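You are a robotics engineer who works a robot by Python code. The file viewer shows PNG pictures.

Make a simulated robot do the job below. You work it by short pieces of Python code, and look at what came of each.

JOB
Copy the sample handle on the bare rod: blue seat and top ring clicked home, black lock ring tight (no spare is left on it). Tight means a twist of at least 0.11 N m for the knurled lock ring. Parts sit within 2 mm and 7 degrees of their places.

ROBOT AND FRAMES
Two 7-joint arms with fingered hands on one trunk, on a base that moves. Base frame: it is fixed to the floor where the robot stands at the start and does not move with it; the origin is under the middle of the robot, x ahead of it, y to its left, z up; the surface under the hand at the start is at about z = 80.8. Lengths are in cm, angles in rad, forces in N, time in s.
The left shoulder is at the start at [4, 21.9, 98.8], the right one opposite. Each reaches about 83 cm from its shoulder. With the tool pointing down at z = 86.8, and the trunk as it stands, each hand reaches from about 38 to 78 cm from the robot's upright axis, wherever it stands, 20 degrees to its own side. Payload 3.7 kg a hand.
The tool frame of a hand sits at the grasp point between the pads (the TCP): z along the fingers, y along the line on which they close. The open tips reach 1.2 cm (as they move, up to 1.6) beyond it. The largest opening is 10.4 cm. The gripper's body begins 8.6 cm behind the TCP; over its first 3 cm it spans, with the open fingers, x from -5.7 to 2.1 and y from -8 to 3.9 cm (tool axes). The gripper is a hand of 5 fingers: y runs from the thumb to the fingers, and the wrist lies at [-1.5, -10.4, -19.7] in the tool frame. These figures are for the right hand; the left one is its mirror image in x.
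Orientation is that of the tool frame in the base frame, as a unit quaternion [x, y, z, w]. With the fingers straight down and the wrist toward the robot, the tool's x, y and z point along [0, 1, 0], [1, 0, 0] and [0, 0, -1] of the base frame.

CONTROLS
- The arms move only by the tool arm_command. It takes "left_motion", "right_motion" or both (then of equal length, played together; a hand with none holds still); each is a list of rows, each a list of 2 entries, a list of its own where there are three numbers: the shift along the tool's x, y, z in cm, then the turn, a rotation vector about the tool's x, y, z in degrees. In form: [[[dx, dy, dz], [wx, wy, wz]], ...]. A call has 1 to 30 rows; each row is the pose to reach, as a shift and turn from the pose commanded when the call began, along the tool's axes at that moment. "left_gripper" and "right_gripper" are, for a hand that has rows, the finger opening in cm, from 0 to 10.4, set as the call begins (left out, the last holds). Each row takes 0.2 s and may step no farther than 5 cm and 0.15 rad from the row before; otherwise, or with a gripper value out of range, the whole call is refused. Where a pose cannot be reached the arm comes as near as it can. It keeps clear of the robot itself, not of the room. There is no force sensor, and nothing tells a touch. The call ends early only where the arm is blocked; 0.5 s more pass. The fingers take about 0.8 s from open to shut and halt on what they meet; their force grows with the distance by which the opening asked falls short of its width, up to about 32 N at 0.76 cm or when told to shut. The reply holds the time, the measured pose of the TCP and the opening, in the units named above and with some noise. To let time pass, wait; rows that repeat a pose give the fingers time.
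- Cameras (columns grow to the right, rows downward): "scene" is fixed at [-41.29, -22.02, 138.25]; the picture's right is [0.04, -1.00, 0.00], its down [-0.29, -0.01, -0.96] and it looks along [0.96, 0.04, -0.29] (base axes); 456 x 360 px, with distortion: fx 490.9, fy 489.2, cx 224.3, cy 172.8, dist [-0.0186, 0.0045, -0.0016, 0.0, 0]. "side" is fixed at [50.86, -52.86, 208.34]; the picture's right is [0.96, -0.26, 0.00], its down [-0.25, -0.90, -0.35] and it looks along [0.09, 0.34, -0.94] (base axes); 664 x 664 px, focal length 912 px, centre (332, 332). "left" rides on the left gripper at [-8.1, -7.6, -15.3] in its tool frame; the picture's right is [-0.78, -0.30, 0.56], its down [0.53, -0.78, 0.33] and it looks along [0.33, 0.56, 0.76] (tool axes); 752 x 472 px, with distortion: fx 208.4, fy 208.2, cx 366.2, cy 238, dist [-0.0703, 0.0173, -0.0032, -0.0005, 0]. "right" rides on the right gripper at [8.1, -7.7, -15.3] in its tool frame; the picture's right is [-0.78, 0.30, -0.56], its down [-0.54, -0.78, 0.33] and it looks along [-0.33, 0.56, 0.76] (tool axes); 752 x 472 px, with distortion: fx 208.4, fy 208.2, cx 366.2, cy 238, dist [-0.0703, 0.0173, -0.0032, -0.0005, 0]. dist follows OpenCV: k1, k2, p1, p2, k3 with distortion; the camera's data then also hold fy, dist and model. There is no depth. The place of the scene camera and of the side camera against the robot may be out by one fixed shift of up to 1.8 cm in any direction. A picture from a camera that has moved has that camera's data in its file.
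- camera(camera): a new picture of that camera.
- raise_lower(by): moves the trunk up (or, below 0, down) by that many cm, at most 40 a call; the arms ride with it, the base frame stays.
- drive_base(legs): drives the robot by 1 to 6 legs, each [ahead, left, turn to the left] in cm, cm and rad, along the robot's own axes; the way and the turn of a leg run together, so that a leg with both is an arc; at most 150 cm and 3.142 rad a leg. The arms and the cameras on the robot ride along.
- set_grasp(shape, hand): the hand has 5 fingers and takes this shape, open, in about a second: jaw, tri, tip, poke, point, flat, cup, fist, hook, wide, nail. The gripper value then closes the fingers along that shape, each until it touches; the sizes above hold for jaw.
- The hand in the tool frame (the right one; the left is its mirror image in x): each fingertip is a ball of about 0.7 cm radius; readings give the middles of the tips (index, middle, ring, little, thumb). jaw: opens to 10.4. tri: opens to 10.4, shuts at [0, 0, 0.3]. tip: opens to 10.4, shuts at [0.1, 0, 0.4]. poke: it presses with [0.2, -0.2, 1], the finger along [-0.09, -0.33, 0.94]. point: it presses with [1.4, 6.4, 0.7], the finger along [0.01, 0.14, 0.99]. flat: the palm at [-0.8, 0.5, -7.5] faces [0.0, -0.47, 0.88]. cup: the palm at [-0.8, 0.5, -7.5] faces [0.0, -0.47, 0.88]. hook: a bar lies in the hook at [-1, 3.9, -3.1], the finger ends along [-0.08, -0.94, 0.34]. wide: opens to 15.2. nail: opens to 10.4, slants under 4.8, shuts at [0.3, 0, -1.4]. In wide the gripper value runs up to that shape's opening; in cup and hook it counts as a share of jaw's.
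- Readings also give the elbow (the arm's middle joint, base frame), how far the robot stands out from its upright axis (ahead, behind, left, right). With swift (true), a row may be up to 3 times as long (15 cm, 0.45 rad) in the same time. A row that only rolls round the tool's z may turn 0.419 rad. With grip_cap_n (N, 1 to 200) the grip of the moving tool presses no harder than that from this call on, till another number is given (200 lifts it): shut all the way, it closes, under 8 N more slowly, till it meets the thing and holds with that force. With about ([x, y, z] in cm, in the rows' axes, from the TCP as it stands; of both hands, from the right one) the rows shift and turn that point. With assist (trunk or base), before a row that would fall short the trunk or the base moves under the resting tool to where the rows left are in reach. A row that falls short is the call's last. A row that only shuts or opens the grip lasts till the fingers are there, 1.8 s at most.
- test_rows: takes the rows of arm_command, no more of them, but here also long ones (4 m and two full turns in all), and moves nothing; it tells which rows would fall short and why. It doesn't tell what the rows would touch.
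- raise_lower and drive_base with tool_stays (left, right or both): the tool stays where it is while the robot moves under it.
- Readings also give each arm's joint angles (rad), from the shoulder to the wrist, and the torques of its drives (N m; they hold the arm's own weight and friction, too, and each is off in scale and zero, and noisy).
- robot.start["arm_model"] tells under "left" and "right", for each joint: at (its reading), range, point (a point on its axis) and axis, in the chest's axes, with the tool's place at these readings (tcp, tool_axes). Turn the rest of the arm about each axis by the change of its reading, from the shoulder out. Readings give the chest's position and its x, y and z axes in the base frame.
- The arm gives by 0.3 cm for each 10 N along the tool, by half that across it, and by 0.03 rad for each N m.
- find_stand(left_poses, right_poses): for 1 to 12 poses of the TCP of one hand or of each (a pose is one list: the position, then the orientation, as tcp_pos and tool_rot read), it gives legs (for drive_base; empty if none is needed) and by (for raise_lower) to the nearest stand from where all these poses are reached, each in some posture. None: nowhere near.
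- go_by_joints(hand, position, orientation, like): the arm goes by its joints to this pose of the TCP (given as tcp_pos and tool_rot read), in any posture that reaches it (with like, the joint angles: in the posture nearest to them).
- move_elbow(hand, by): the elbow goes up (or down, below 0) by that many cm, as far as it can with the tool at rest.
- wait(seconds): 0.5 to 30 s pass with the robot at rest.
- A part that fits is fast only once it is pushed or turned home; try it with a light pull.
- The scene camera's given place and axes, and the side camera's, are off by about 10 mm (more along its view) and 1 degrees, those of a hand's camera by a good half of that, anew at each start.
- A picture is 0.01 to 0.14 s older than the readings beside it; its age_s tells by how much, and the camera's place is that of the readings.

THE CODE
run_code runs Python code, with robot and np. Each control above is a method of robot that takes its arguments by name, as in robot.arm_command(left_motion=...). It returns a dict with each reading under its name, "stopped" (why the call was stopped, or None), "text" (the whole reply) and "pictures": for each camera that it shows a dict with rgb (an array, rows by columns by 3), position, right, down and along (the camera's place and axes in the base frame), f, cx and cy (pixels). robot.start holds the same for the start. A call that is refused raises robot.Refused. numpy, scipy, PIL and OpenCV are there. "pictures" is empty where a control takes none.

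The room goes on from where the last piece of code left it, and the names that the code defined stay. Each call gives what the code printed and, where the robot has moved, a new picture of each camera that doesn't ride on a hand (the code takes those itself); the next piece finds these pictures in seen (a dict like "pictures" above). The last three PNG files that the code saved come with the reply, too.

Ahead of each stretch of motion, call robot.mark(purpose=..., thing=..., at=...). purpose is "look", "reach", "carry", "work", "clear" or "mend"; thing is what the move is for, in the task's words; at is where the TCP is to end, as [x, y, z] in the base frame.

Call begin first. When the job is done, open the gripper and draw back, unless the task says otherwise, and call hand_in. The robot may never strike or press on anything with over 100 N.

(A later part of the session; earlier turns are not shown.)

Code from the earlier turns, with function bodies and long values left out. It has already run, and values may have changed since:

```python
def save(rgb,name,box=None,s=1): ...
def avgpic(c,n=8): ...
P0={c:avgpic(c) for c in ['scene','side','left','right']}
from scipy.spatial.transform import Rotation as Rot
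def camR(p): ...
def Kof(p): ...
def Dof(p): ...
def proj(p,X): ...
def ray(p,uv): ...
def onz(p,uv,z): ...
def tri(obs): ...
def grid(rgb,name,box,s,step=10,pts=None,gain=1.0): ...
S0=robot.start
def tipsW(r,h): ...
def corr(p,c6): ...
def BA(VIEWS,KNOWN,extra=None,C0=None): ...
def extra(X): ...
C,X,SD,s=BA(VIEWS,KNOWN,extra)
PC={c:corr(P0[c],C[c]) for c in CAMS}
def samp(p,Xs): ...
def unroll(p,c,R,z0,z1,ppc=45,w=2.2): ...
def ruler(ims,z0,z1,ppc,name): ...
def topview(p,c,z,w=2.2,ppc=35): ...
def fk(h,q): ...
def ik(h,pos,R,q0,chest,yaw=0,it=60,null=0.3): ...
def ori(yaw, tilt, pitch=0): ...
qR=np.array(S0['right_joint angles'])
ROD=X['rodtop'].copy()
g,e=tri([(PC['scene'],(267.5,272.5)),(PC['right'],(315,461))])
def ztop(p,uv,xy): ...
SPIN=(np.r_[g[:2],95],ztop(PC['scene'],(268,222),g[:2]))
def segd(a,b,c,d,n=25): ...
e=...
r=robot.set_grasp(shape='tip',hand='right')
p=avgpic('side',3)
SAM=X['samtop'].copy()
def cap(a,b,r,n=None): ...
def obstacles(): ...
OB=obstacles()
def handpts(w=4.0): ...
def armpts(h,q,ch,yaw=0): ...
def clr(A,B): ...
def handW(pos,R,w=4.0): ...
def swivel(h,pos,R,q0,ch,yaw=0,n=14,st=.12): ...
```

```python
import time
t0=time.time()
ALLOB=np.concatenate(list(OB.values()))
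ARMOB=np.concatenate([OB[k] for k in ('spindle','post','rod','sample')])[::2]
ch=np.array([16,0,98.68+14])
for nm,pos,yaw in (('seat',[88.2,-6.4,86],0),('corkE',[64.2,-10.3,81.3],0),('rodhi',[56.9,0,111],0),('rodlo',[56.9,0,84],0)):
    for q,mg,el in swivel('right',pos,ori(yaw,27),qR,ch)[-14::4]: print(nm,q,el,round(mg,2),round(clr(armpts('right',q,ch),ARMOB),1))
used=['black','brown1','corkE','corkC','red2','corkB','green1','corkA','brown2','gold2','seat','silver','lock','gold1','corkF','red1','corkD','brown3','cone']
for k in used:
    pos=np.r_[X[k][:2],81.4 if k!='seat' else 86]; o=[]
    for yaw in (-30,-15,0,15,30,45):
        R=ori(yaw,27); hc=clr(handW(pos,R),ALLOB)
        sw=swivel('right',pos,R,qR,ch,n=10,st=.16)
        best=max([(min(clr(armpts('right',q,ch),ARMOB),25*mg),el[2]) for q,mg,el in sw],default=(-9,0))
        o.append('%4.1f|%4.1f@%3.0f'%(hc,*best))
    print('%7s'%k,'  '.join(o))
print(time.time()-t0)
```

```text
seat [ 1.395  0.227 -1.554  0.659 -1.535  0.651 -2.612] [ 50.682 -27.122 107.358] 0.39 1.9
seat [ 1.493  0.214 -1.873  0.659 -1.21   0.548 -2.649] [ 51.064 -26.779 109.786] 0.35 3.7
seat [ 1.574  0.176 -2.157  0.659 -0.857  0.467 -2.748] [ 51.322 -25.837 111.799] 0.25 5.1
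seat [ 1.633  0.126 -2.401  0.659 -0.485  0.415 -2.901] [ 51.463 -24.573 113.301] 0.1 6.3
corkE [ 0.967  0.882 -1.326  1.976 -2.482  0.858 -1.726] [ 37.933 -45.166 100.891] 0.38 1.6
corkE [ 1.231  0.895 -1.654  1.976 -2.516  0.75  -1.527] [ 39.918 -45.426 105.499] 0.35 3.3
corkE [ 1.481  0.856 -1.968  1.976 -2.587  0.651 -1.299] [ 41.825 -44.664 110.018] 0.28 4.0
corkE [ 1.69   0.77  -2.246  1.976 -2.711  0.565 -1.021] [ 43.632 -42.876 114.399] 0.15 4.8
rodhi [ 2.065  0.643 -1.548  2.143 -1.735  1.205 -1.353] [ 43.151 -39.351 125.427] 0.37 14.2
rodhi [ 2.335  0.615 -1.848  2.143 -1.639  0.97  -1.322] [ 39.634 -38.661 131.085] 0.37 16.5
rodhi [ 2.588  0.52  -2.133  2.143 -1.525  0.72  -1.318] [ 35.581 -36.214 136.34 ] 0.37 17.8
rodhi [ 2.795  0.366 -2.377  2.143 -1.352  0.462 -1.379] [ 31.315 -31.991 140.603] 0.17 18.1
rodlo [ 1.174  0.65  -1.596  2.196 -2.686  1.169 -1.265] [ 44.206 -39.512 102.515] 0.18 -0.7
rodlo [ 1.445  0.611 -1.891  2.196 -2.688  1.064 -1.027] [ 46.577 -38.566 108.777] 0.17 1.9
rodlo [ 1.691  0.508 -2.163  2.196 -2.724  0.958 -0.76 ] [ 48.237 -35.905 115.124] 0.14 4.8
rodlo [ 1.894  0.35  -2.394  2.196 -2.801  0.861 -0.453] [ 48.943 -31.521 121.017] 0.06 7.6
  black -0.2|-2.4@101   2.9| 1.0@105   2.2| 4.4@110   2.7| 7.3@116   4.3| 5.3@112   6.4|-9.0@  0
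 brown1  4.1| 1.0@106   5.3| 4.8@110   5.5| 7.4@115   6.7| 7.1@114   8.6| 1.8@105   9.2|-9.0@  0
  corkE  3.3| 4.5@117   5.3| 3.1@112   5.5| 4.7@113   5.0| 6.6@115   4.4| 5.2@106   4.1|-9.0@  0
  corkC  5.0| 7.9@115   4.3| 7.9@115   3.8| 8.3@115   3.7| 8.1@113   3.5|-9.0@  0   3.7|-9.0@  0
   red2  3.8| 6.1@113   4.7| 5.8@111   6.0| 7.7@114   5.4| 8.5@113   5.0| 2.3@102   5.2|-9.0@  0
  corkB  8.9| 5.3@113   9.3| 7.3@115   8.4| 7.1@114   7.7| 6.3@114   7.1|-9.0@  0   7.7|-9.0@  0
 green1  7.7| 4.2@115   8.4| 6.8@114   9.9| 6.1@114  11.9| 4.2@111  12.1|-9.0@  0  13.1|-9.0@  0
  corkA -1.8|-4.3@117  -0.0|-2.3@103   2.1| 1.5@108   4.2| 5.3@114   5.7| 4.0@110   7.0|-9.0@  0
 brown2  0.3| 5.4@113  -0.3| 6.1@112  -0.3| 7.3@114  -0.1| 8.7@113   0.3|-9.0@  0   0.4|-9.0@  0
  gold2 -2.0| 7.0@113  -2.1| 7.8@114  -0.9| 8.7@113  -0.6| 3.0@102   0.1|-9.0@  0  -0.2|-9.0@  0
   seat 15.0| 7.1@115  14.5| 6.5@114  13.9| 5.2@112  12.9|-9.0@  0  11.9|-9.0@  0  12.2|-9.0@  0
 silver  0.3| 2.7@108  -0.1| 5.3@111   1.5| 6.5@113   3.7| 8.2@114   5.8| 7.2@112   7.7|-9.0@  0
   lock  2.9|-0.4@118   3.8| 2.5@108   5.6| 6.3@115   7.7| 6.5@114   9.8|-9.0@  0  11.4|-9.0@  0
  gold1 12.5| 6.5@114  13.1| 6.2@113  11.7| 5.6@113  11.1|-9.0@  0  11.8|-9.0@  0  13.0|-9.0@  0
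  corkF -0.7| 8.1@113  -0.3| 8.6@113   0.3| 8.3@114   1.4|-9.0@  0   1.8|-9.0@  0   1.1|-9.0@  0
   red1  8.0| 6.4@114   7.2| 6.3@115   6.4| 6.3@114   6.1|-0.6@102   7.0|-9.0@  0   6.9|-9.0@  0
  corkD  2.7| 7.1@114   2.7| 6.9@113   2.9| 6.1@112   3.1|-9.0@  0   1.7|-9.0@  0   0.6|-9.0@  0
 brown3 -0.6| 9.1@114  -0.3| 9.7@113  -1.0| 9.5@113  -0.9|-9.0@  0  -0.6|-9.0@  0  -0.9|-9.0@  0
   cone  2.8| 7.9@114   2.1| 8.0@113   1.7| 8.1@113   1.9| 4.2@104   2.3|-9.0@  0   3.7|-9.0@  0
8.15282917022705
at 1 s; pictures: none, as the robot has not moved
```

```python
print('fly spindle',tri([(PC['side'],(129.5,99)),(PC['left'],(381,394))]), 'left poster',onz(PC['side'],[[178,0],[335,40]],80))
robot.mark(purpose='reach',thing='black butt ring',at=[70.0,0.1,81.6])
r=robot.raise_lower(by=14,tool_stays='left'); print(r['text'])
r=robot.drive_base(legs=[[16.5,-3,0]],tool_stays='left'); print(r['text'])
```

```text
fly spindle (array([43.723, 31.241, 96.056]), [array([-0.2,  0.1]), array([-0.1, -0.3])]) left poster [[54.447 61.145 80.   ]
 [78.628 46.214 80.   ]]
clock: 3.6
left_tcp_pos: [53.02, 23.2, 105.92]
left_tool_rot: [0.707, 0.707, -0.002, -0.001]
left_gripper_width: 10.33
left_shape: jaw
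left_fingertips: [[-0.61, 5.83, 0.3], [1.09, 5.88, 0.37], [2.79, 6.04, 0.06], [4.26, 5.71, -1.98], [0.0, -5.92, 0.23]]
left_joint angles: [1.384, 0.806, -0.866, 1.824, 1.054, -1.73, 0.775]
left_joint torques: [14.3, 0.55, 6.18, 0.4, -0.63, 0.53, -0.07]
left_elbow: [26.86, 43.69, 109.52]
right_tcp_pos: [55.82, -20.86, 114.13]
right_tool_rot: [0.707, 0.708, -0.001, 0.0]
right_gripper_width: 10.39
right_shape: tip
right_fingertips: [[0.03, 5.79, 0.23], [-0.93, -0.23, -4.68], [-2.52, -0.73, -5.45], [-3.73, -0.78, -6.25], [-0.04, -6.01, 0.18]]
right_joint angles: [1.655, 0.654, -0.965, 1.557, -2.021, 1.78, -2.424]
right_joint torques: [15.3, -1.49, 5.26, 0.84, -0.4, -0.53, -0.06]
right_elbow: [30.18, -39.9, 115.92]
trunk travel left (down, up): [-36.5, 10.6]
robot x, y, heading: [0.01, 0.27, 0.002]
stands out: [62.5, 36.5, 51.7, 47.8]
chest position: [0.17, 0.12, 112.74]
chest axes: [[1.0, 0.0, -0.0025], [0.0, 1.0, -0.0002], [0.0025, 0.0002, 1.0]]
clock: 7.5
left_tcp_pos: [53.19, 23.15, 106.08]
left_tool_rot: [0.707, 0.707, -0.001, 0.0]
left_gripper_width: 10.33
left_shape: jaw
left_fingertips: [[-0.61, 5.83, 0.3], [1.09, 5.88, 0.37], [2.79, 6.04, 0.06], [4.26, 5.71, -1.98], [0.0, -5.92, 0.23]]
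left_joint angles: [1.295, 1.204, -0.653, 2.393, 1.391, -1.803, 1.026]
left_joint torques: [7.71, 3.09, 4.58, -1.25, -0.62, 0.5, -0.08]
left_elbow: [32.97, 48.17, 111.02]
right_tcp_pos: [72.39, -23.89, 114.13]
right_tool_rot: [0.707, 0.707, -0.001, 0.0]
right_gripper_width: 10.39
right_shape: tip
right_fingertips: [[0.03, 5.79, 0.23], [-0.93, -0.23, -4.68], [-2.52, -0.73, -5.45], [-3.73, -0.78, -6.25], [-0.04, -6.01, 0.18]]
right_joint angles: [1.656, 0.654, -0.965, 1.553, -2.019, 1.782, -2.426]
right_joint torques: [14.71, -1.02, 5.04, 1.31, -0.4, -0.59, -0.02]
right_elbow: [46.55, -42.81, 116.24]
trunk travel left (down, up): [-36.5, 10.7]
robot x, y, heading: [16.97, -2.92, 0.003]
stands out: [62.6, 36.5, 58.5, 47.8]
chest position: [16.87, -3.08, 112.7]
chest axes: [[1.0, -0.0001, -0.0025], [0.0001, 1.0, -0.0002], [0.0025, 0.0002, 1.0]]
at 7 s; pictures: scene, side
```

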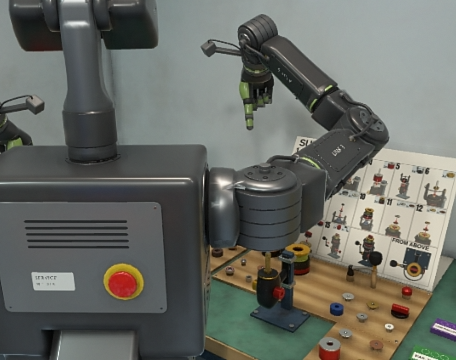

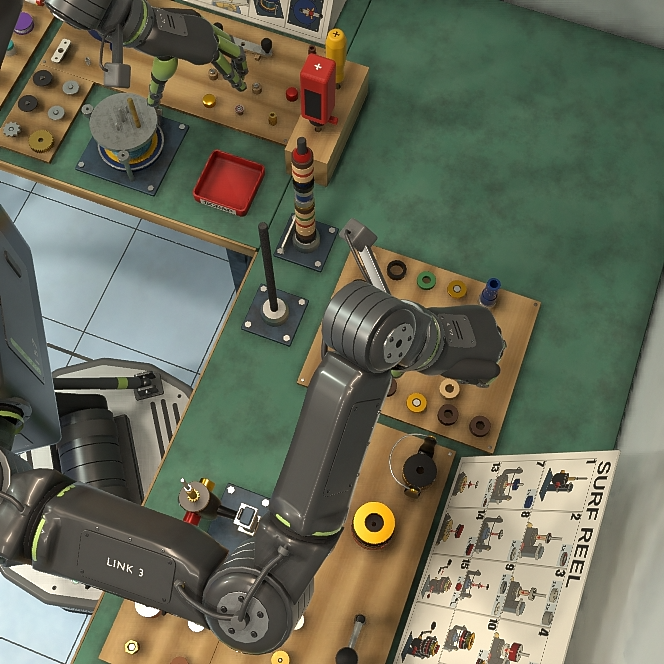

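```python
rs=[robot.camera(camera='right') for i in range(6)]
print(rs[0]['text'])
for r in rs:
    print(r.get('clock'),r.get('right_tcp_pos'),r.get('right_tool_rot'),r.get('right_joint torques'),r['pictures']['right']['position'],r['pictures']['right']['along'],np.abs(r['pictures']['right']['rgb'].astype(int)-rs[0]['pictures']['right']['rgb']).mean())
pB=avgpic('right',6)
q=corr(pB,C['right'])
grid(pB['rgb'],'a.png',(0,60,400,400),4,step=20,pts=proj(q,np.array([X[k] for k in X])),gain=1.2)
```

```text
taken
None None None None [ 64.78 -15.79 129.52] [ 0.553 -0.333 -0.764] 0.0
None None None None [ 64.78 -15.79 129.52] [ 0.553 -0.333 -0.764] 12.267322920423128
None None None None [ 64.78 -15.79 129.52] [ 0.553 -0.333 -0.764] 0.9219510683375406
None None None None [ 64.78 -15.79 129.52] [ 0.553 -0.333 -0.764] 9.48456564040149
None None None None [ 64.78 -15.79 129.52] [ 0.553 -0.333 -0.764] 14.366757385202549
None None None None [ 64.78 -15.79 129.52] [ 0.553 -0.333 -0.764] 5.133471758925352
at 7 s; pictures: a.png
```

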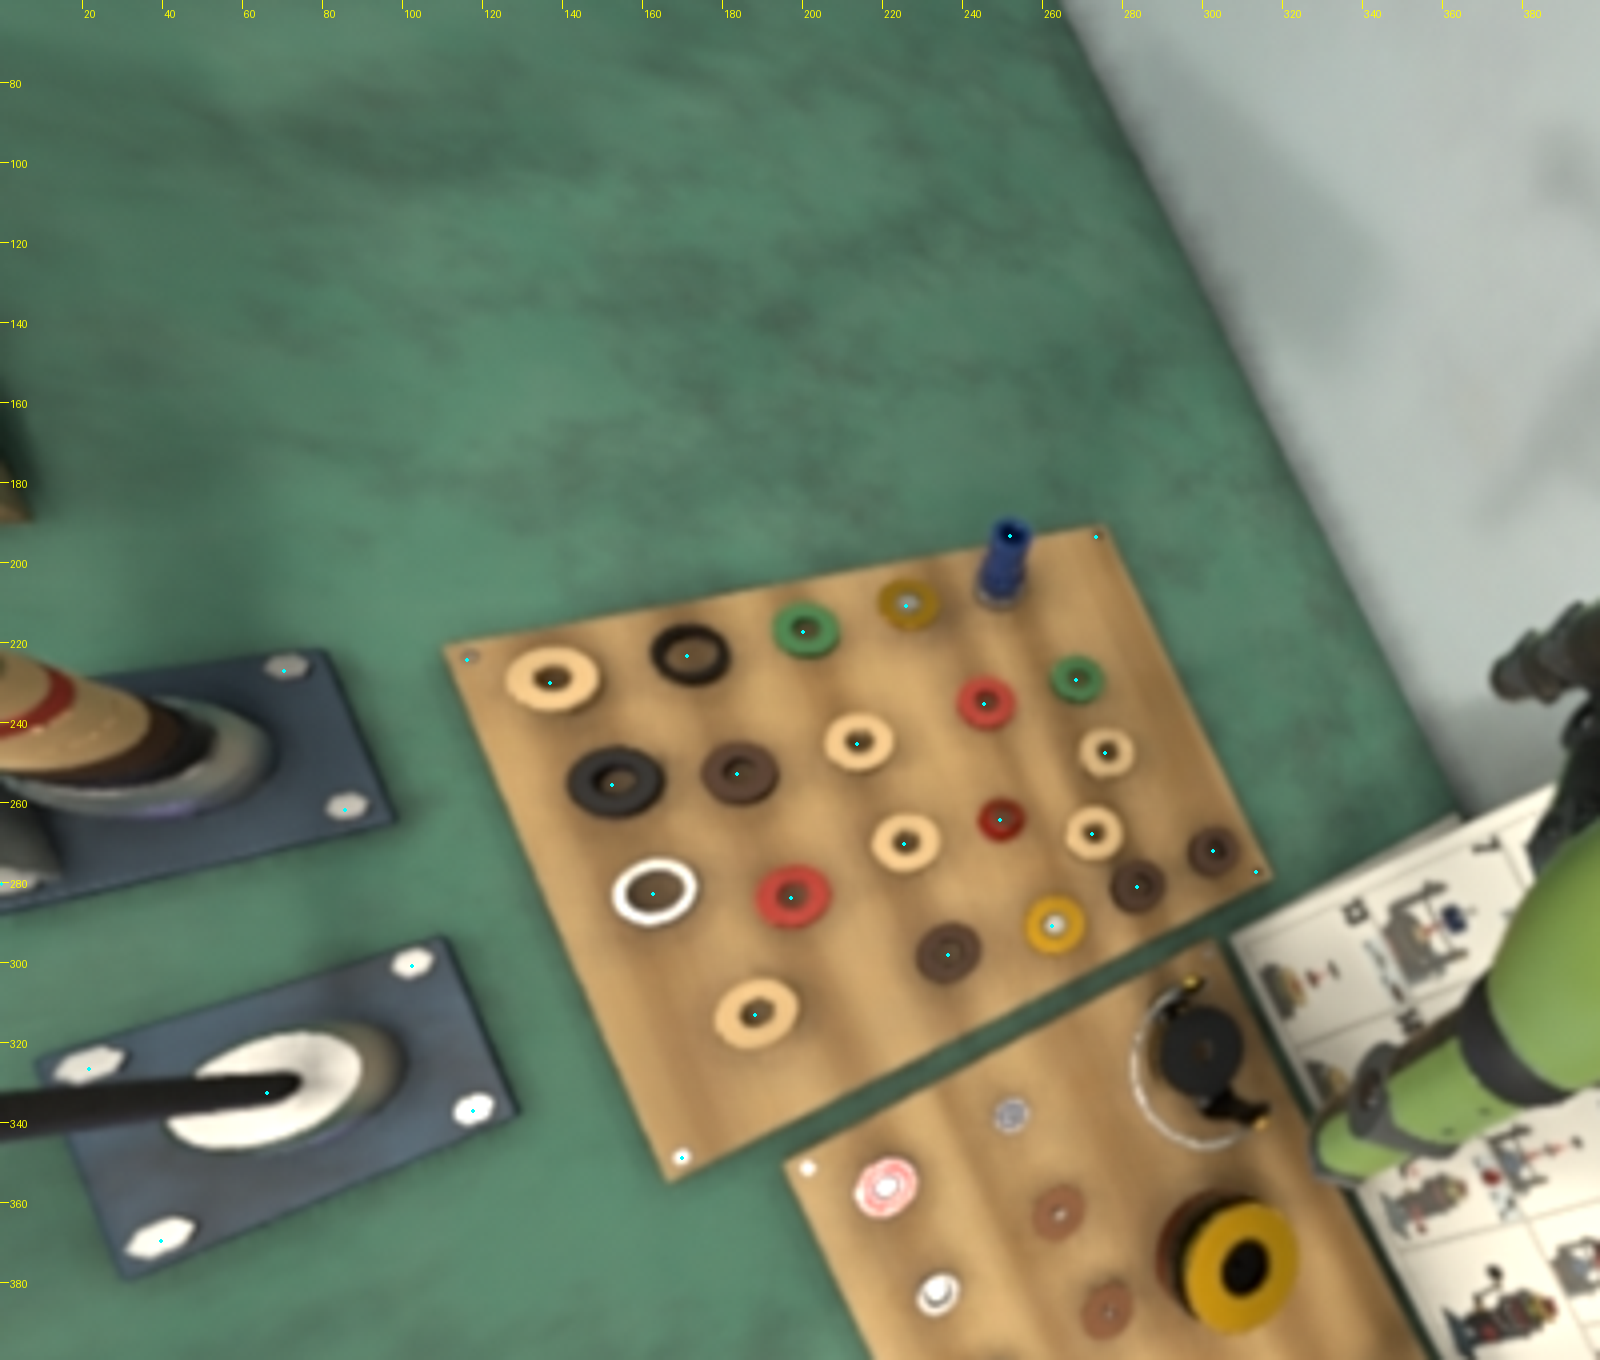

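```python
from scipy.spatial.transform import Slerp
from scipy.ndimage import gaussian_filter, gaussian_filter1d
ST={'r':r0} if False else {}
LOG=[]
def upd(r):
    ST['r']=r; LOG.append({k:v for k,v in r.items() if k not in('pictures','text')}); return r
def meas(h='right'):
    r=ST['r']; return np.array(r[h+'_tcp_pos'],float),Rot.from_quat(r[h+'_tool_rot']).as_matrix()
def chest(): return np.array(ST['r']['chest position'],float)
ST['r']={'right_tcp_pos':[72.39,-23.89,114.13],'right_tool_rot':[0.707,0.707,-0.001,0.0],'left_tcp_pos':[53.19,23.15,106.08],'left_tool_rot':[0.707,0.707,-0.001,0.0],
 'chest position':[16.87,-3.08,112.7],'right_joint angles':[1.656,0.654,-0.965,1.553,-2.019,1.782,-2.426],'left_joint angles':[1.295,1.204,-0.653,2.393,1.391,-1.803,1.026]}
CMD={'right':meas('right'),'left':meas('left')}
def path(way,vmax=3.5,wmax=.12,smooth=1.5,v0=None,v1=None,n=None):
    """way: list of (pos,R). Rounded polyline, eased; returns poses per row."""
    P=np.array([w[0] for w in way],float); Rs=Rot.from_matrix(np.array([w[1] for w in way]))
    d=np.maximum(np.linalg.norm(np.diff(P,axis=0),axis=1),(Rs[:-1].inv()*Rs[1:]).magnitude()*vmax/wmax)+1e-6
    s=np.r_[0,np.cumsum(d)]; L=s[-1]; ds=min(.05,L/20); ss=np.linspace(0,L,int(L/ds)+1); ds=ss[1]
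    PP=np.stack([np.interp(ss,s,P[:,i]) for i in range(3)],1)
    if smooth and len(way)>2:
        m=int(4*smooth/ds); m=min(m,len(ss)-1)
        E=np.r_[2*PP[0]-PP[m:0:-1],PP,2*PP[-1]-PP[-2:-m-2:-1]]
        PP=gaussian_filter1d(E,smooth/ds,axis=0,mode='nearest')[m:m+len(ss)]
        PP+=(P[0]-PP[0])*(1-ss/L)[:,None]+(P[-1]-PP[-1])*(ss/L)[:,None]
    acc=1.0; v0=v0 or .6; v1=v1 or .4
    v=np.minimum(vmax,np.minimum(np.sqrt(v0**2+2*acc*ss),np.sqrt(v1**2+2*acc*(L-ss))))
    t=np.r_[0,np.cumsum(ds/((v[1:]+v[:-1])/2))]
    N=n or max(1,int(np.ceil(t[-1]))); si=np.interp(np.linspace(0,t[-1],N+1)[1:],t,ss)
    sl=Slerp(s,Rs)
    return [(np.array([np.interp(x,ss,PP[:,i]) for i in range(3)]),sl(min(x,L)).as_matrix()) for x in si]
def rows(poses,base):
    p0,R0=base
    return [[np.round(R0.T@(p-p0),3).tolist(),np.round(np.degrees(Rot.from_matrix(R0.T@R).as_rotvec()),3).tolist()] for p,R in poses]
def short(r,h='right'):
    p,R=meas(h); c=CMD[h]
    print('t',r['clock'],'stop',r['stopped'],'tcp',p,'err',p-c[0],'rot',np.round(np.degrees(Rot.from_matrix(R@c[1].T).as_rotvec()),2),'w',r[h+'_gripper_width'],'elbow',r[h+'_elbow'],'chest z',r['chest position'][2])
    print('   q',r[h+'_joint angles'],'tq',r[h+'_joint torques'],'tips',r[h+'_fingertips'][0],r[h+'_fingertips'][4])
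def go(poses,grip=None,capn=None,left=None,quiet=False):
    kw={}
    if poses is not None: kw['right_motion']=rows(poses,CMD['right'])
    if left is not None: kw['left_motion']=rows(left,CMD['left'])
    if grip is not None: kw['right_gripper']=float(grip)
    if capn is not None: kw['grip_cap_n']=capn
    r=upd(robot.arm_command(**kw))
    if poses is not None: CMD['right']=poses[-1]
    if left is not None: CMD['left']=left[-1]
    if r['stopped']:
        print('STOPPED',r['text'])
    elif not quiet: short(r)
    return r
def simul(poses,h='right',w=4.0,q=None,skip=(),verbose=False):
    q=np.array(ST['r'][h+'_joint angles'] if q is None else q); ch=chest(); out=[]
    for p,R in poses:
        q,e,mg,el=ik(h,p,R,q,ch,it=8,null=0)
        A=armpts(h,q,ch); H=handW(p,R,w)
        ca=min((round(clr(A,OB[k]),1),k) for k in OB if k not in skip); chh=min((round(clr(H,OB[k]),1),k) for k in OB if k not in skip)
        out.append((ca,chh,round(mg,2),round(e,2),el,q))
        if verbose: print(p,ca,chh,round(mg,2),round(e,2),el)
    print('sim: rows',len(poses),'arm',min(o[0] for o in out),'hand',min(o[1] for o in out),'margin',min(o[2] for o in out),'err',max(o[3] for o in out),'elbow',out[-1][4])
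    return q
pa=path([CMD['right'],(np.array([72,-8,100.]),ori(10,20)),(np.array([70.3,-1.5,92.]),ori(15,27))])
simul(pa,verbose=True)
print(robot.test_rows(right_motion=rows(pa,CMD['right']))['text'])
```

```text
[ 72.371 -23.104 113.431] (np.float64(9.6), 'spindle') (np.float64(19.3), 'poster') 0.25 0.0 [ 46.797 -42.878 115.526]
[ 72.334 -21.616 112.108] (np.float64(9.1), 'spindle') (np.float64(19.5), 'poster') 0.28 0.0 [ 46.984 -42.723 114.583]
[ 72.28  -19.425 110.159] (np.float64(8.4), 'spindle') (np.float64(19.5), 'poster') 0.33 0.0 [ 47.236 -42.433 113.176]
[ 72.218 -16.889 107.905] (np.float64(7.6), 'spindle') (np.float64(18.6), 'rod') 0.39 0.0 [ 47.488 -42.001 111.516]
[ 72.156 -14.354 105.65 ] (np.float64(6.6), 'spindle') (np.float64(16.3), 'rod') 0.46 0.0 [ 47.692 -41.461 109.823]
[ 72.094 -11.818 103.395] (np.float64(5.7), 'spindle') (np.float64(14.1), 'rod') 0.53 0.0 [ 47.84  -40.805 108.099]
[ 72.018  -9.294 101.131] (np.float64(4.6), 'spindle') (np.float64(11.8), 'rod') 0.6 0.0 [ 47.913 -40.044 106.341]
[71.713 -6.969 98.706] (np.float64(3.6), 'spindle') (np.float64(9.5), 'rod') 0.68 0.0 [ 47.831 -39.309 104.563]
[71.178 -4.856 96.131] (np.float64(2.7), 'spindle') (np.float64(7.2), 'rod') 0.73 0.0 [ 47.601 -38.606 102.799]
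[70.732 -3.153 94.034] (np.float64(1.9), 'spindle') (np.float64(5.5), 'rod') 0.71 0.0 [ 47.359 -37.955 101.381]
[70.44  -2.034 92.657] (np.float64(1.5), 'spindle') (np.float64(4.4), 'rod') 0.7 0.0 [ 47.177 -37.482 100.463]
[70.3 -1.5 92. ] (np.float64(1.2), 'spindle') (np.float64(4.0), 'rod') 0.69 0.0 [ 47.084 -37.242 100.031]
sim: rows 12 arm (np.float64(1.2), 'spindle') hand (np.float64(4.0), 'rod') margin 0.25 err 0.0 elbow [ 47.084 -37.242 100.031]
every row is in reach
right fingertips at the last pose, as now bent (base frame): [[75.7, 0.2, 92.1], [70.6, -4.3, 96.0], [70.7, -6.2, 96.0], [71.0, -7.5, 96.1], [64.3, -2.9, 92.1]]
at 7 s; pictures: scene, side
```

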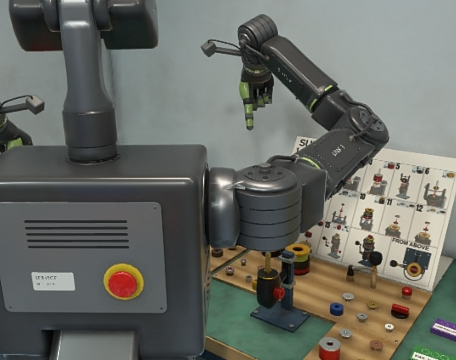

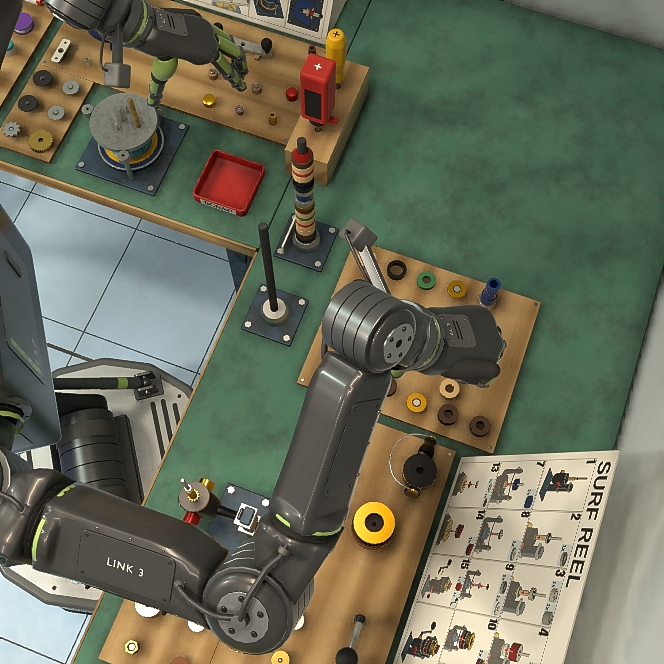

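```python
def simul(poses,h='right',w=4.0,q=None,skip=(),verbose=False,tag=''):
    q=np.array(ST['r'][h+'_joint angles'] if q is None else q); ch=chest(); out=[]
    for p,R in poses:
        q,e,mg,el=ik(h,p,R,q,ch,it=8,null=0)
        A=armpts(h,q,ch); H=handW(p,R,w)
        ca=min((round(float(clr(A,OB[k])),1),k) for k in OB if k not in skip); chh=min((round(float(clr(H,OB[k])),1),k) for k in OB if k not in skip)
        out.append((ca,chh,round(float(mg),2),round(float(e),2),el,q))
        if verbose: print(p,ca,chh,round(mg,2),round(e,2),el)
    print(tag,'sim: rows',len(poses),'arm',min(o[0] for o in out),'hand',min(o[1] for o in out),'margin',min(o[2] for o in out),'err',max(o[3] for o in out),'elbow',out[-1][4],'q',np.round(q,2))
    return q
sw=swivel('right',*CMD['right'],np.array(ST['r']['right_joint angles']),chest(),n=20,st=.1)
print([(round(el[2],1),round(mg,2)) for q,mg,el in sw])
V=lambda *a: np.array(a,float)
for ez in (130,135):
    q=min(sw,key=lambda t:abs(t[2][2]-ez))[0]; print('--- elbow',ez)
    q=simul(pa+path([pa[-1],(V(70,.1,81.3),ori(15,27))]),q=q,tag='black')
    q=simul(path([(V(70,.1,81.3),ori(15,27)),(V(68,-1,100),ori(10,27)),(V(62,-1,112),ori(0,27)),(V(56.9,0,111),ori(-10,27))]),q=q,tag='up')
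    q=simul(path([(V(56.9,0,111),ori(-10,27)),(V(56.9,0,84),ori(-10,27))]),q=q,tag='down')
    q=simul(path([(V(56.9,0,84),ori(-10,27)),(V(56.5,-5,86),ori(-5,27)),(V(66,-7,87),ori(0,27)),(V(82.9,-16.5,86),ori(0,27)),(V(82.9,-16.5,81.3),ori(0,27))]),q=q,tag='corkD')
    q=simul(path([(V(82.9,-16.5,81.3),ori(0,27)),(V(82.9,-16.5,86),ori(0,27)),(V(62,-1,112),ori(0,27)),(V(56.9,0,111),ori(-10,27))]),q=q,tag='up')
    q=simul(path([(V(56.9,0,111),ori(-10,27)),(V(56.9,0,92),ori(-10,27))]),q=q,tag='down')
    q=simul(path([(V(56.9,0,92),ori(-10,27)),(V(56.5,-5,93),ori(-5,27)),(V(66,-7,93),ori(0,27)),(V(88.2,-6.4,91),ori(0,27)),(V(88.2,-6.4,85),ori(0,27))]),q=q,tag='seat')
```

```text
[(np.float64(111.4), np.float64(0.03)), (np.float64(112.2), np.float64(0.07)), (np.float64(113.0), np.float64(0.1)), (np.float64(113.8), np.float64(0.14)), (np.float64(114.6), np.float64(0.17)), (np.float64(115.5), np.float64(0.21)), (np.float64(116.4), np.float64(0.25)), (np.float64(117.3), np.float64(0.28)), (np.float64(118.2), np.float64(0.32)), (np.float64(119.2), np.float64(0.36)), (np.float64(120.1), np.float64(0.4)), (np.float64(121.0), np.float64(0.43)), (np.float64(121.9), np.float64(0.47)), (np.float64(122.9), np.float64(0.51)), (np.float64(123.8), np.float64(0.55)), (np.float64(124.7), np.float64(0.58)), (np.float64(125.6), np.float64(0.62)), (np.float64(126.5), np.float64(0.66)), (np.float64(127.5), np.float64(0.68)), (np.float64(128.4), np.float64(0.66)), (np.float64(129.3), np.float64(0.59)), (np.float64(130.2), np.float64(0.52)), (np.float64(131.2), np.float64(0.45)), (np.float64(132.1), np.float64(0.39)), (np.float64(132.9), np.float64(0.32)), (np.float64(133.8), np.float64(0.26)), (np.float64(134.7), np.float64(0.19)), (np.float64(135.5), np.float64(0.13)), (np.float64(136.2), np.float64(0.08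))]
--- elbow 130
black sim: rows 18 arm (5.2, 'spindle') hand (2.7, 'rod') margin 0.5 err 0.0 elbow [ 50.555 -35.738 111.581] q [ 1.56  0.4  -2.04  1.57 -2.22  0.43 -1.57]
up sim: rows 14 arm (5.7, 'spindle') hand (1.4, 'rod') margin 0.38 err 0.0 elbow [ 41.344 -36.865 133.785] q [ 2.38  0.44 -1.83  2.13 -1.68  1.09 -1.  ]
down sim: rows 11 arm (7.1, 'spindle') hand (0.7, 'rod') margin 0.21 err 0.0 elbow [ 51.384 -31.277 117.978] q [ 1.78  0.25 -2.23  2.19 -2.65  1.15 -0.42]
corkD sim: rows 14 arm (5.0, 'spindle') hand (1.3, 'rod') margin 0.03 err 18.84 elbow [ 50.856 -33.902 117.179] q [ 1.77  0.32 -2.54  1.13 -2.83 -0.13 -0.48]
up sim: rows 16 arm (8.0, 'rotor') hand (1.4, 'rod') margin 0.03 err 21.96 elbow [ 28.502 -17.915 142.741] q [ 2.94 -0.19 -2.54  2.16 -2.83 -0.19  0.69]
down sim: rows 9 arm (8.7, 'rod') hand (0.7, 'rod') margin 0.03 err 18.85 elbow [ 39.605 -16.232 136.737] q [ 2.52 -0.24 -2.54  2.27 -2.69  0.6   0.38]
seat sim: rows 15 arm (7.2, 'spindle') hand (1.3, 'rod') margin 0.03 err 26.94 elbow [ 52.196 -23.729 116.559] q [ 1.74 -0.   -2.54  0.74 -2.83 -0.35 -0.05]
--- elbow 135
black sim: rows 18 arm (6.4, 'spindle') hand (2.7, 'rod') margin 0.13 err 0.0 elbow [ 51.082 -34.047 114.54 ] q [ 1.67  0.34 -2.21  1.57 -2.31  0.33 -1.36]
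up sim: rows 14 arm (6.9, 'spindle') hand (1.4, 'rod') margin 0.28 err 0.0 elbow [ 35.136 -33.337 139.808] q [ 2.68  0.32 -2.14  2.13 -1.53  0.76 -0.99]
down sim: rows 11 arm (8.5, 'rod') hand (0.7, 'rod') margin 0.15 err 0.0 elbow [ 50.543 -26.092 123.553] q [ 1.96  0.08 -2.41  2.19 -2.66  1.02 -0.15]
corkD sim: rows 14 arm (6.5, 'rotor') hand (1.3, 'rod') margin 0.03 err 16.99 elbow [ 50.856 -33.902 117.179] q [ 1.77  0.32 -2.54  1.13 -2.83 -0.13 -0.48]
up sim: rows 16 arm (8.0, 'rotor') hand (1.4, 'rod') margin 0.03 err 21.96 elbow [ 28.502 -17.915 142.741] q [ 2.94 -0.19 -2.54  2.16 -2.83 -0.19  0.69]
down sim: rows 9 arm (8.7, 'rod') hand (0.7, 'rod') margin 0.03 err 18.85 elbow [ 39.605 -16.232 136.737] q [ 2.52 -0.24 -2.54  2.27 -2.69  0.6   0.38]
seat sim: rows 15 arm (7.2, 'spindle') hand (1.3, 'rod') margin 0.03 err 26.94 elbow [ 52.196 -23.729 116.559] q [ 1.74 -0.   -2.54  0.74 -2.83 -0.35 -0.05]
at 7 s; pictures: none, as the robot has not moved
```

```python
LM=dict(pos=np.array([-8.1,-7.6,-15.3]),R=np.array([[-.78,-.30,.56],[.53,-.78,.33],[.33,.56,.76]]))
def fakecam(p,R,h='left'):
    q=dict(P0[h]); Rt=Rot.from_quat(S0[h+'_tool_rot']).as_matrix(); p0=np.array(S0[h+'_tcp_pos'])
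    q['position']=p+R@Rt.T@(P0[h]['position']-p0); M=camR(P0[h])@Rt@R.T
    q['right'],q['down'],q['along']=M; return corr(q,C[h])
LT=(V(55.2,20.2,104.5),ori(-32,0))
fc=fakecam(*LT); print(fc['position'],proj(fc,[[56.9,0,113],[56.9,0,108.8],[56.9,0,98],[56.9,0,83],[64.4,10.5,108],[64.4,10.5,83]]))
print(ik('left',*LT,ST['r']['left_joint angles'],chest(),null=0))
robot.mark(purpose='reach',thing='black butt ring',at=[70.0,0.1,81.6])
r=upd(robot.move_elbow(hand='right',by=12)); print(r['stopped']); short(r)
CMD['right']=meas('right'); CMD['left']=meas('left')
pa=path([CMD['right'],(V(72,-10,103),ori(5,16)),(V(70.8,-4,96.),ori(10,27))])
qs=simul(pa)
pl=path([CMD['left'],LT],n=len(pa))
print(robot.test_rows(right_motion=rows(pa,CMD['right']),left_motion=rows(pl,CMD['left']))['text'])
```

```text
[ 44.178  17.381 119.392] [[423.183 -19.24 ]
 [441.233  44.343]
 [467.642 135.07 ]
 [484.013 195.52 ]
 [334.039 148.126]
 [420.487 232.117]]
(array([ 1.165,  1.196, -0.636,  2.251,  1.533, -1.508,  0.426]), np.float64(1.0048591735576161e-14), np.float64(0.26267975047600967), array([ 33.011,  47.907, 109.252]))
None
t 9.1 stop None tcp [ 72.41 -23.74 114.27] err [0.02 0.15 0.14] rot [0. 0. 0.] w 10.39 elbow [40.65, -44.46, 127.24] chest z 112.58
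   q [2.222, 0.731, -1.826, 1.548, -1.56, 1.319, -2.325] tq [12.91, -4.09, 6.03, -2.03, -0.59, -0.51, -0.01] tips [0.03, 5.79, 0.23] [-0.04, -6.01, 0.18]
 sim: rows 11 arm (9.9, 'spindle') hand (6.9, 'rod') margin 0.69 err 0.0 elbow [ 47.452 -40.8   117.74 ] q [ 1.77  0.59 -1.84  1.72 -1.84  0.7  -1.83]
every row is in reach
left fingertips at the last pose, as now bent (base frame): [[59.9, 16.6, 104.4], [60.9, 18.0, 104.3], [61.9, 19.4, 104.7], [62.4, 20.8, 106.6], [50.3, 23.3, 104.5]]
right fingertips at the last pose, as now bent (base frame): [[76.3, -2.9, 96.0], [70.9, -7.0, 99.9], [70.8, -8.9, 99.9], [70.9, -10.2, 100.0], [64.7, -5.0, 95.9]]
at 9 s; pictures: scene, side
```

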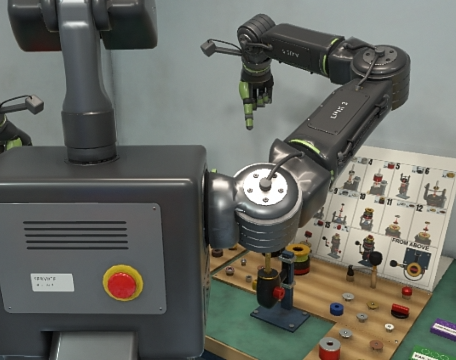

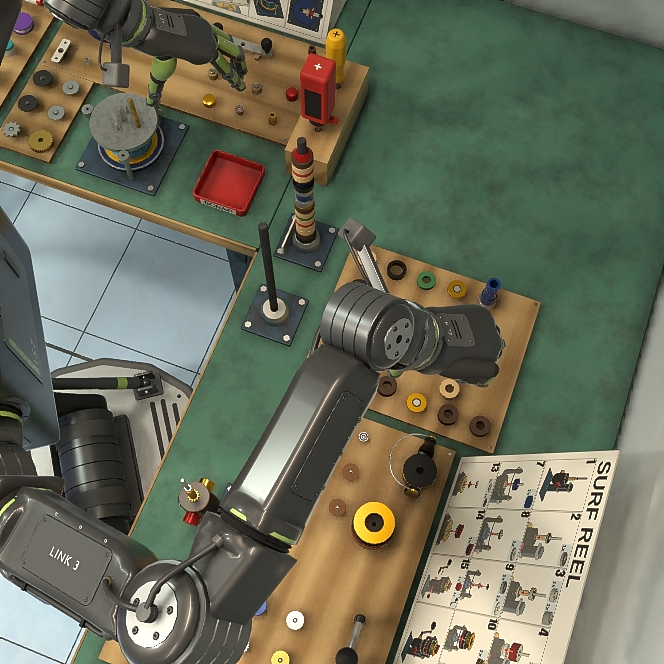

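```python
Rl=ori(-27,0,15); LT=(V(44.5,17,118.5)-Rl@LM['pos'],Rl)
fc=fakecam(*LT); print(LT[0],fc['position'],proj(fc,[[56.9,0,117],[56.9,0,108.8],[56.9,0,98],[56.9,0,83],[64.4,10.5,108],[64.4,10.5,83]]).tolist())
tl=LT[0]+np.array(S0['left_fingertips'])@Rl.T; print('left tips to sample',np.linalg.norm(tl[:,:2]-SAM[:2],axis=1), 'to driver',np.linalg.norm(tl-V(70.4,25.6,101),axis=1))
print(ik('left',*LT,ST['r']['left_joint angles'],chest(),null=0))
pl=path([CMD['left'],LT],n=len(pa))
r=go(pa,grip=4.2,left=pl); short(r,'left')
pC=avgpic('right',5); pL=avgpic('left',5)
grid(pC['rgb'],'a.png',(0,0,752,472),2,step=50,pts=proj(corr(pC,C['right']),np.array([X[k] for k in X])),gain=1.2)
grid(pL['rgb'],'b.png',(0,0,752,472),2,step=50,pts=proj(corr(pL,C['left']),np.array([X[k] for k in X])),gain=1.2)
```

```text
[ 58.247  19.087 105.688] [ 44.316  16.946 118.04 ] [[456.80131427385703, -53.769975970884445], [493.15740259859604, 82.85511099787973], [518.5198949409335, 175.44166933158445], [534.970117180243, 243.28572581389713], [373.44395637219105, 176.74161207872572], [456.6560672376275, 274.0094940395879]]
left tips to sample [ 5.656  6.998  8.467 10.158 15.832] to driver [13.488 11.972 10.734 11.106 17.884]
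(array([ 1.063,  1.27 , -0.605,  2.326,  1.338, -1.23 ,  0.54 ]), np.float64(0.0), np.float64(0.18697722559231122), array([ 30.406,  48.917, 109.012]))
t 12.4 stop None tcp [70.58 -3.98 96.09] err [-0.22  0.02  0.09] rot [ 0.07  0.14 -0.12] w 4.27 elbow [47.42, -41.15, 117.87] chest z 112.63
   q [1.778, 0.597, -1.838, 1.744, -1.855, 0.703, -1.812] tq [14.96, -0.89, 6.63, -0.41, -0.28, -0.68, -0.05] tips [-0.01, 2.69, 0.4] [0.05, -2.93, 0.27]
t 12.4 stop None tcp [ 58.38  19.05 105.95] err [ 0.133 -0.037  0.262] rot [ 0.13 -0.16  0.04] w 10.33 elbow [30.7, 48.99, 109.2] chest z 112.63
   q [1.068, 1.271, -0.595, 2.337, 1.339, -1.239, 0.548] tq [8.66, 3.96, 5.36, -1.18, -0.66, 0.74, 0.0] tips [-0.61, 5.83, 0.3] [0.0, -5.92, 0.23]
at 12 s; pictures: scene, side, a.png, b.png
```

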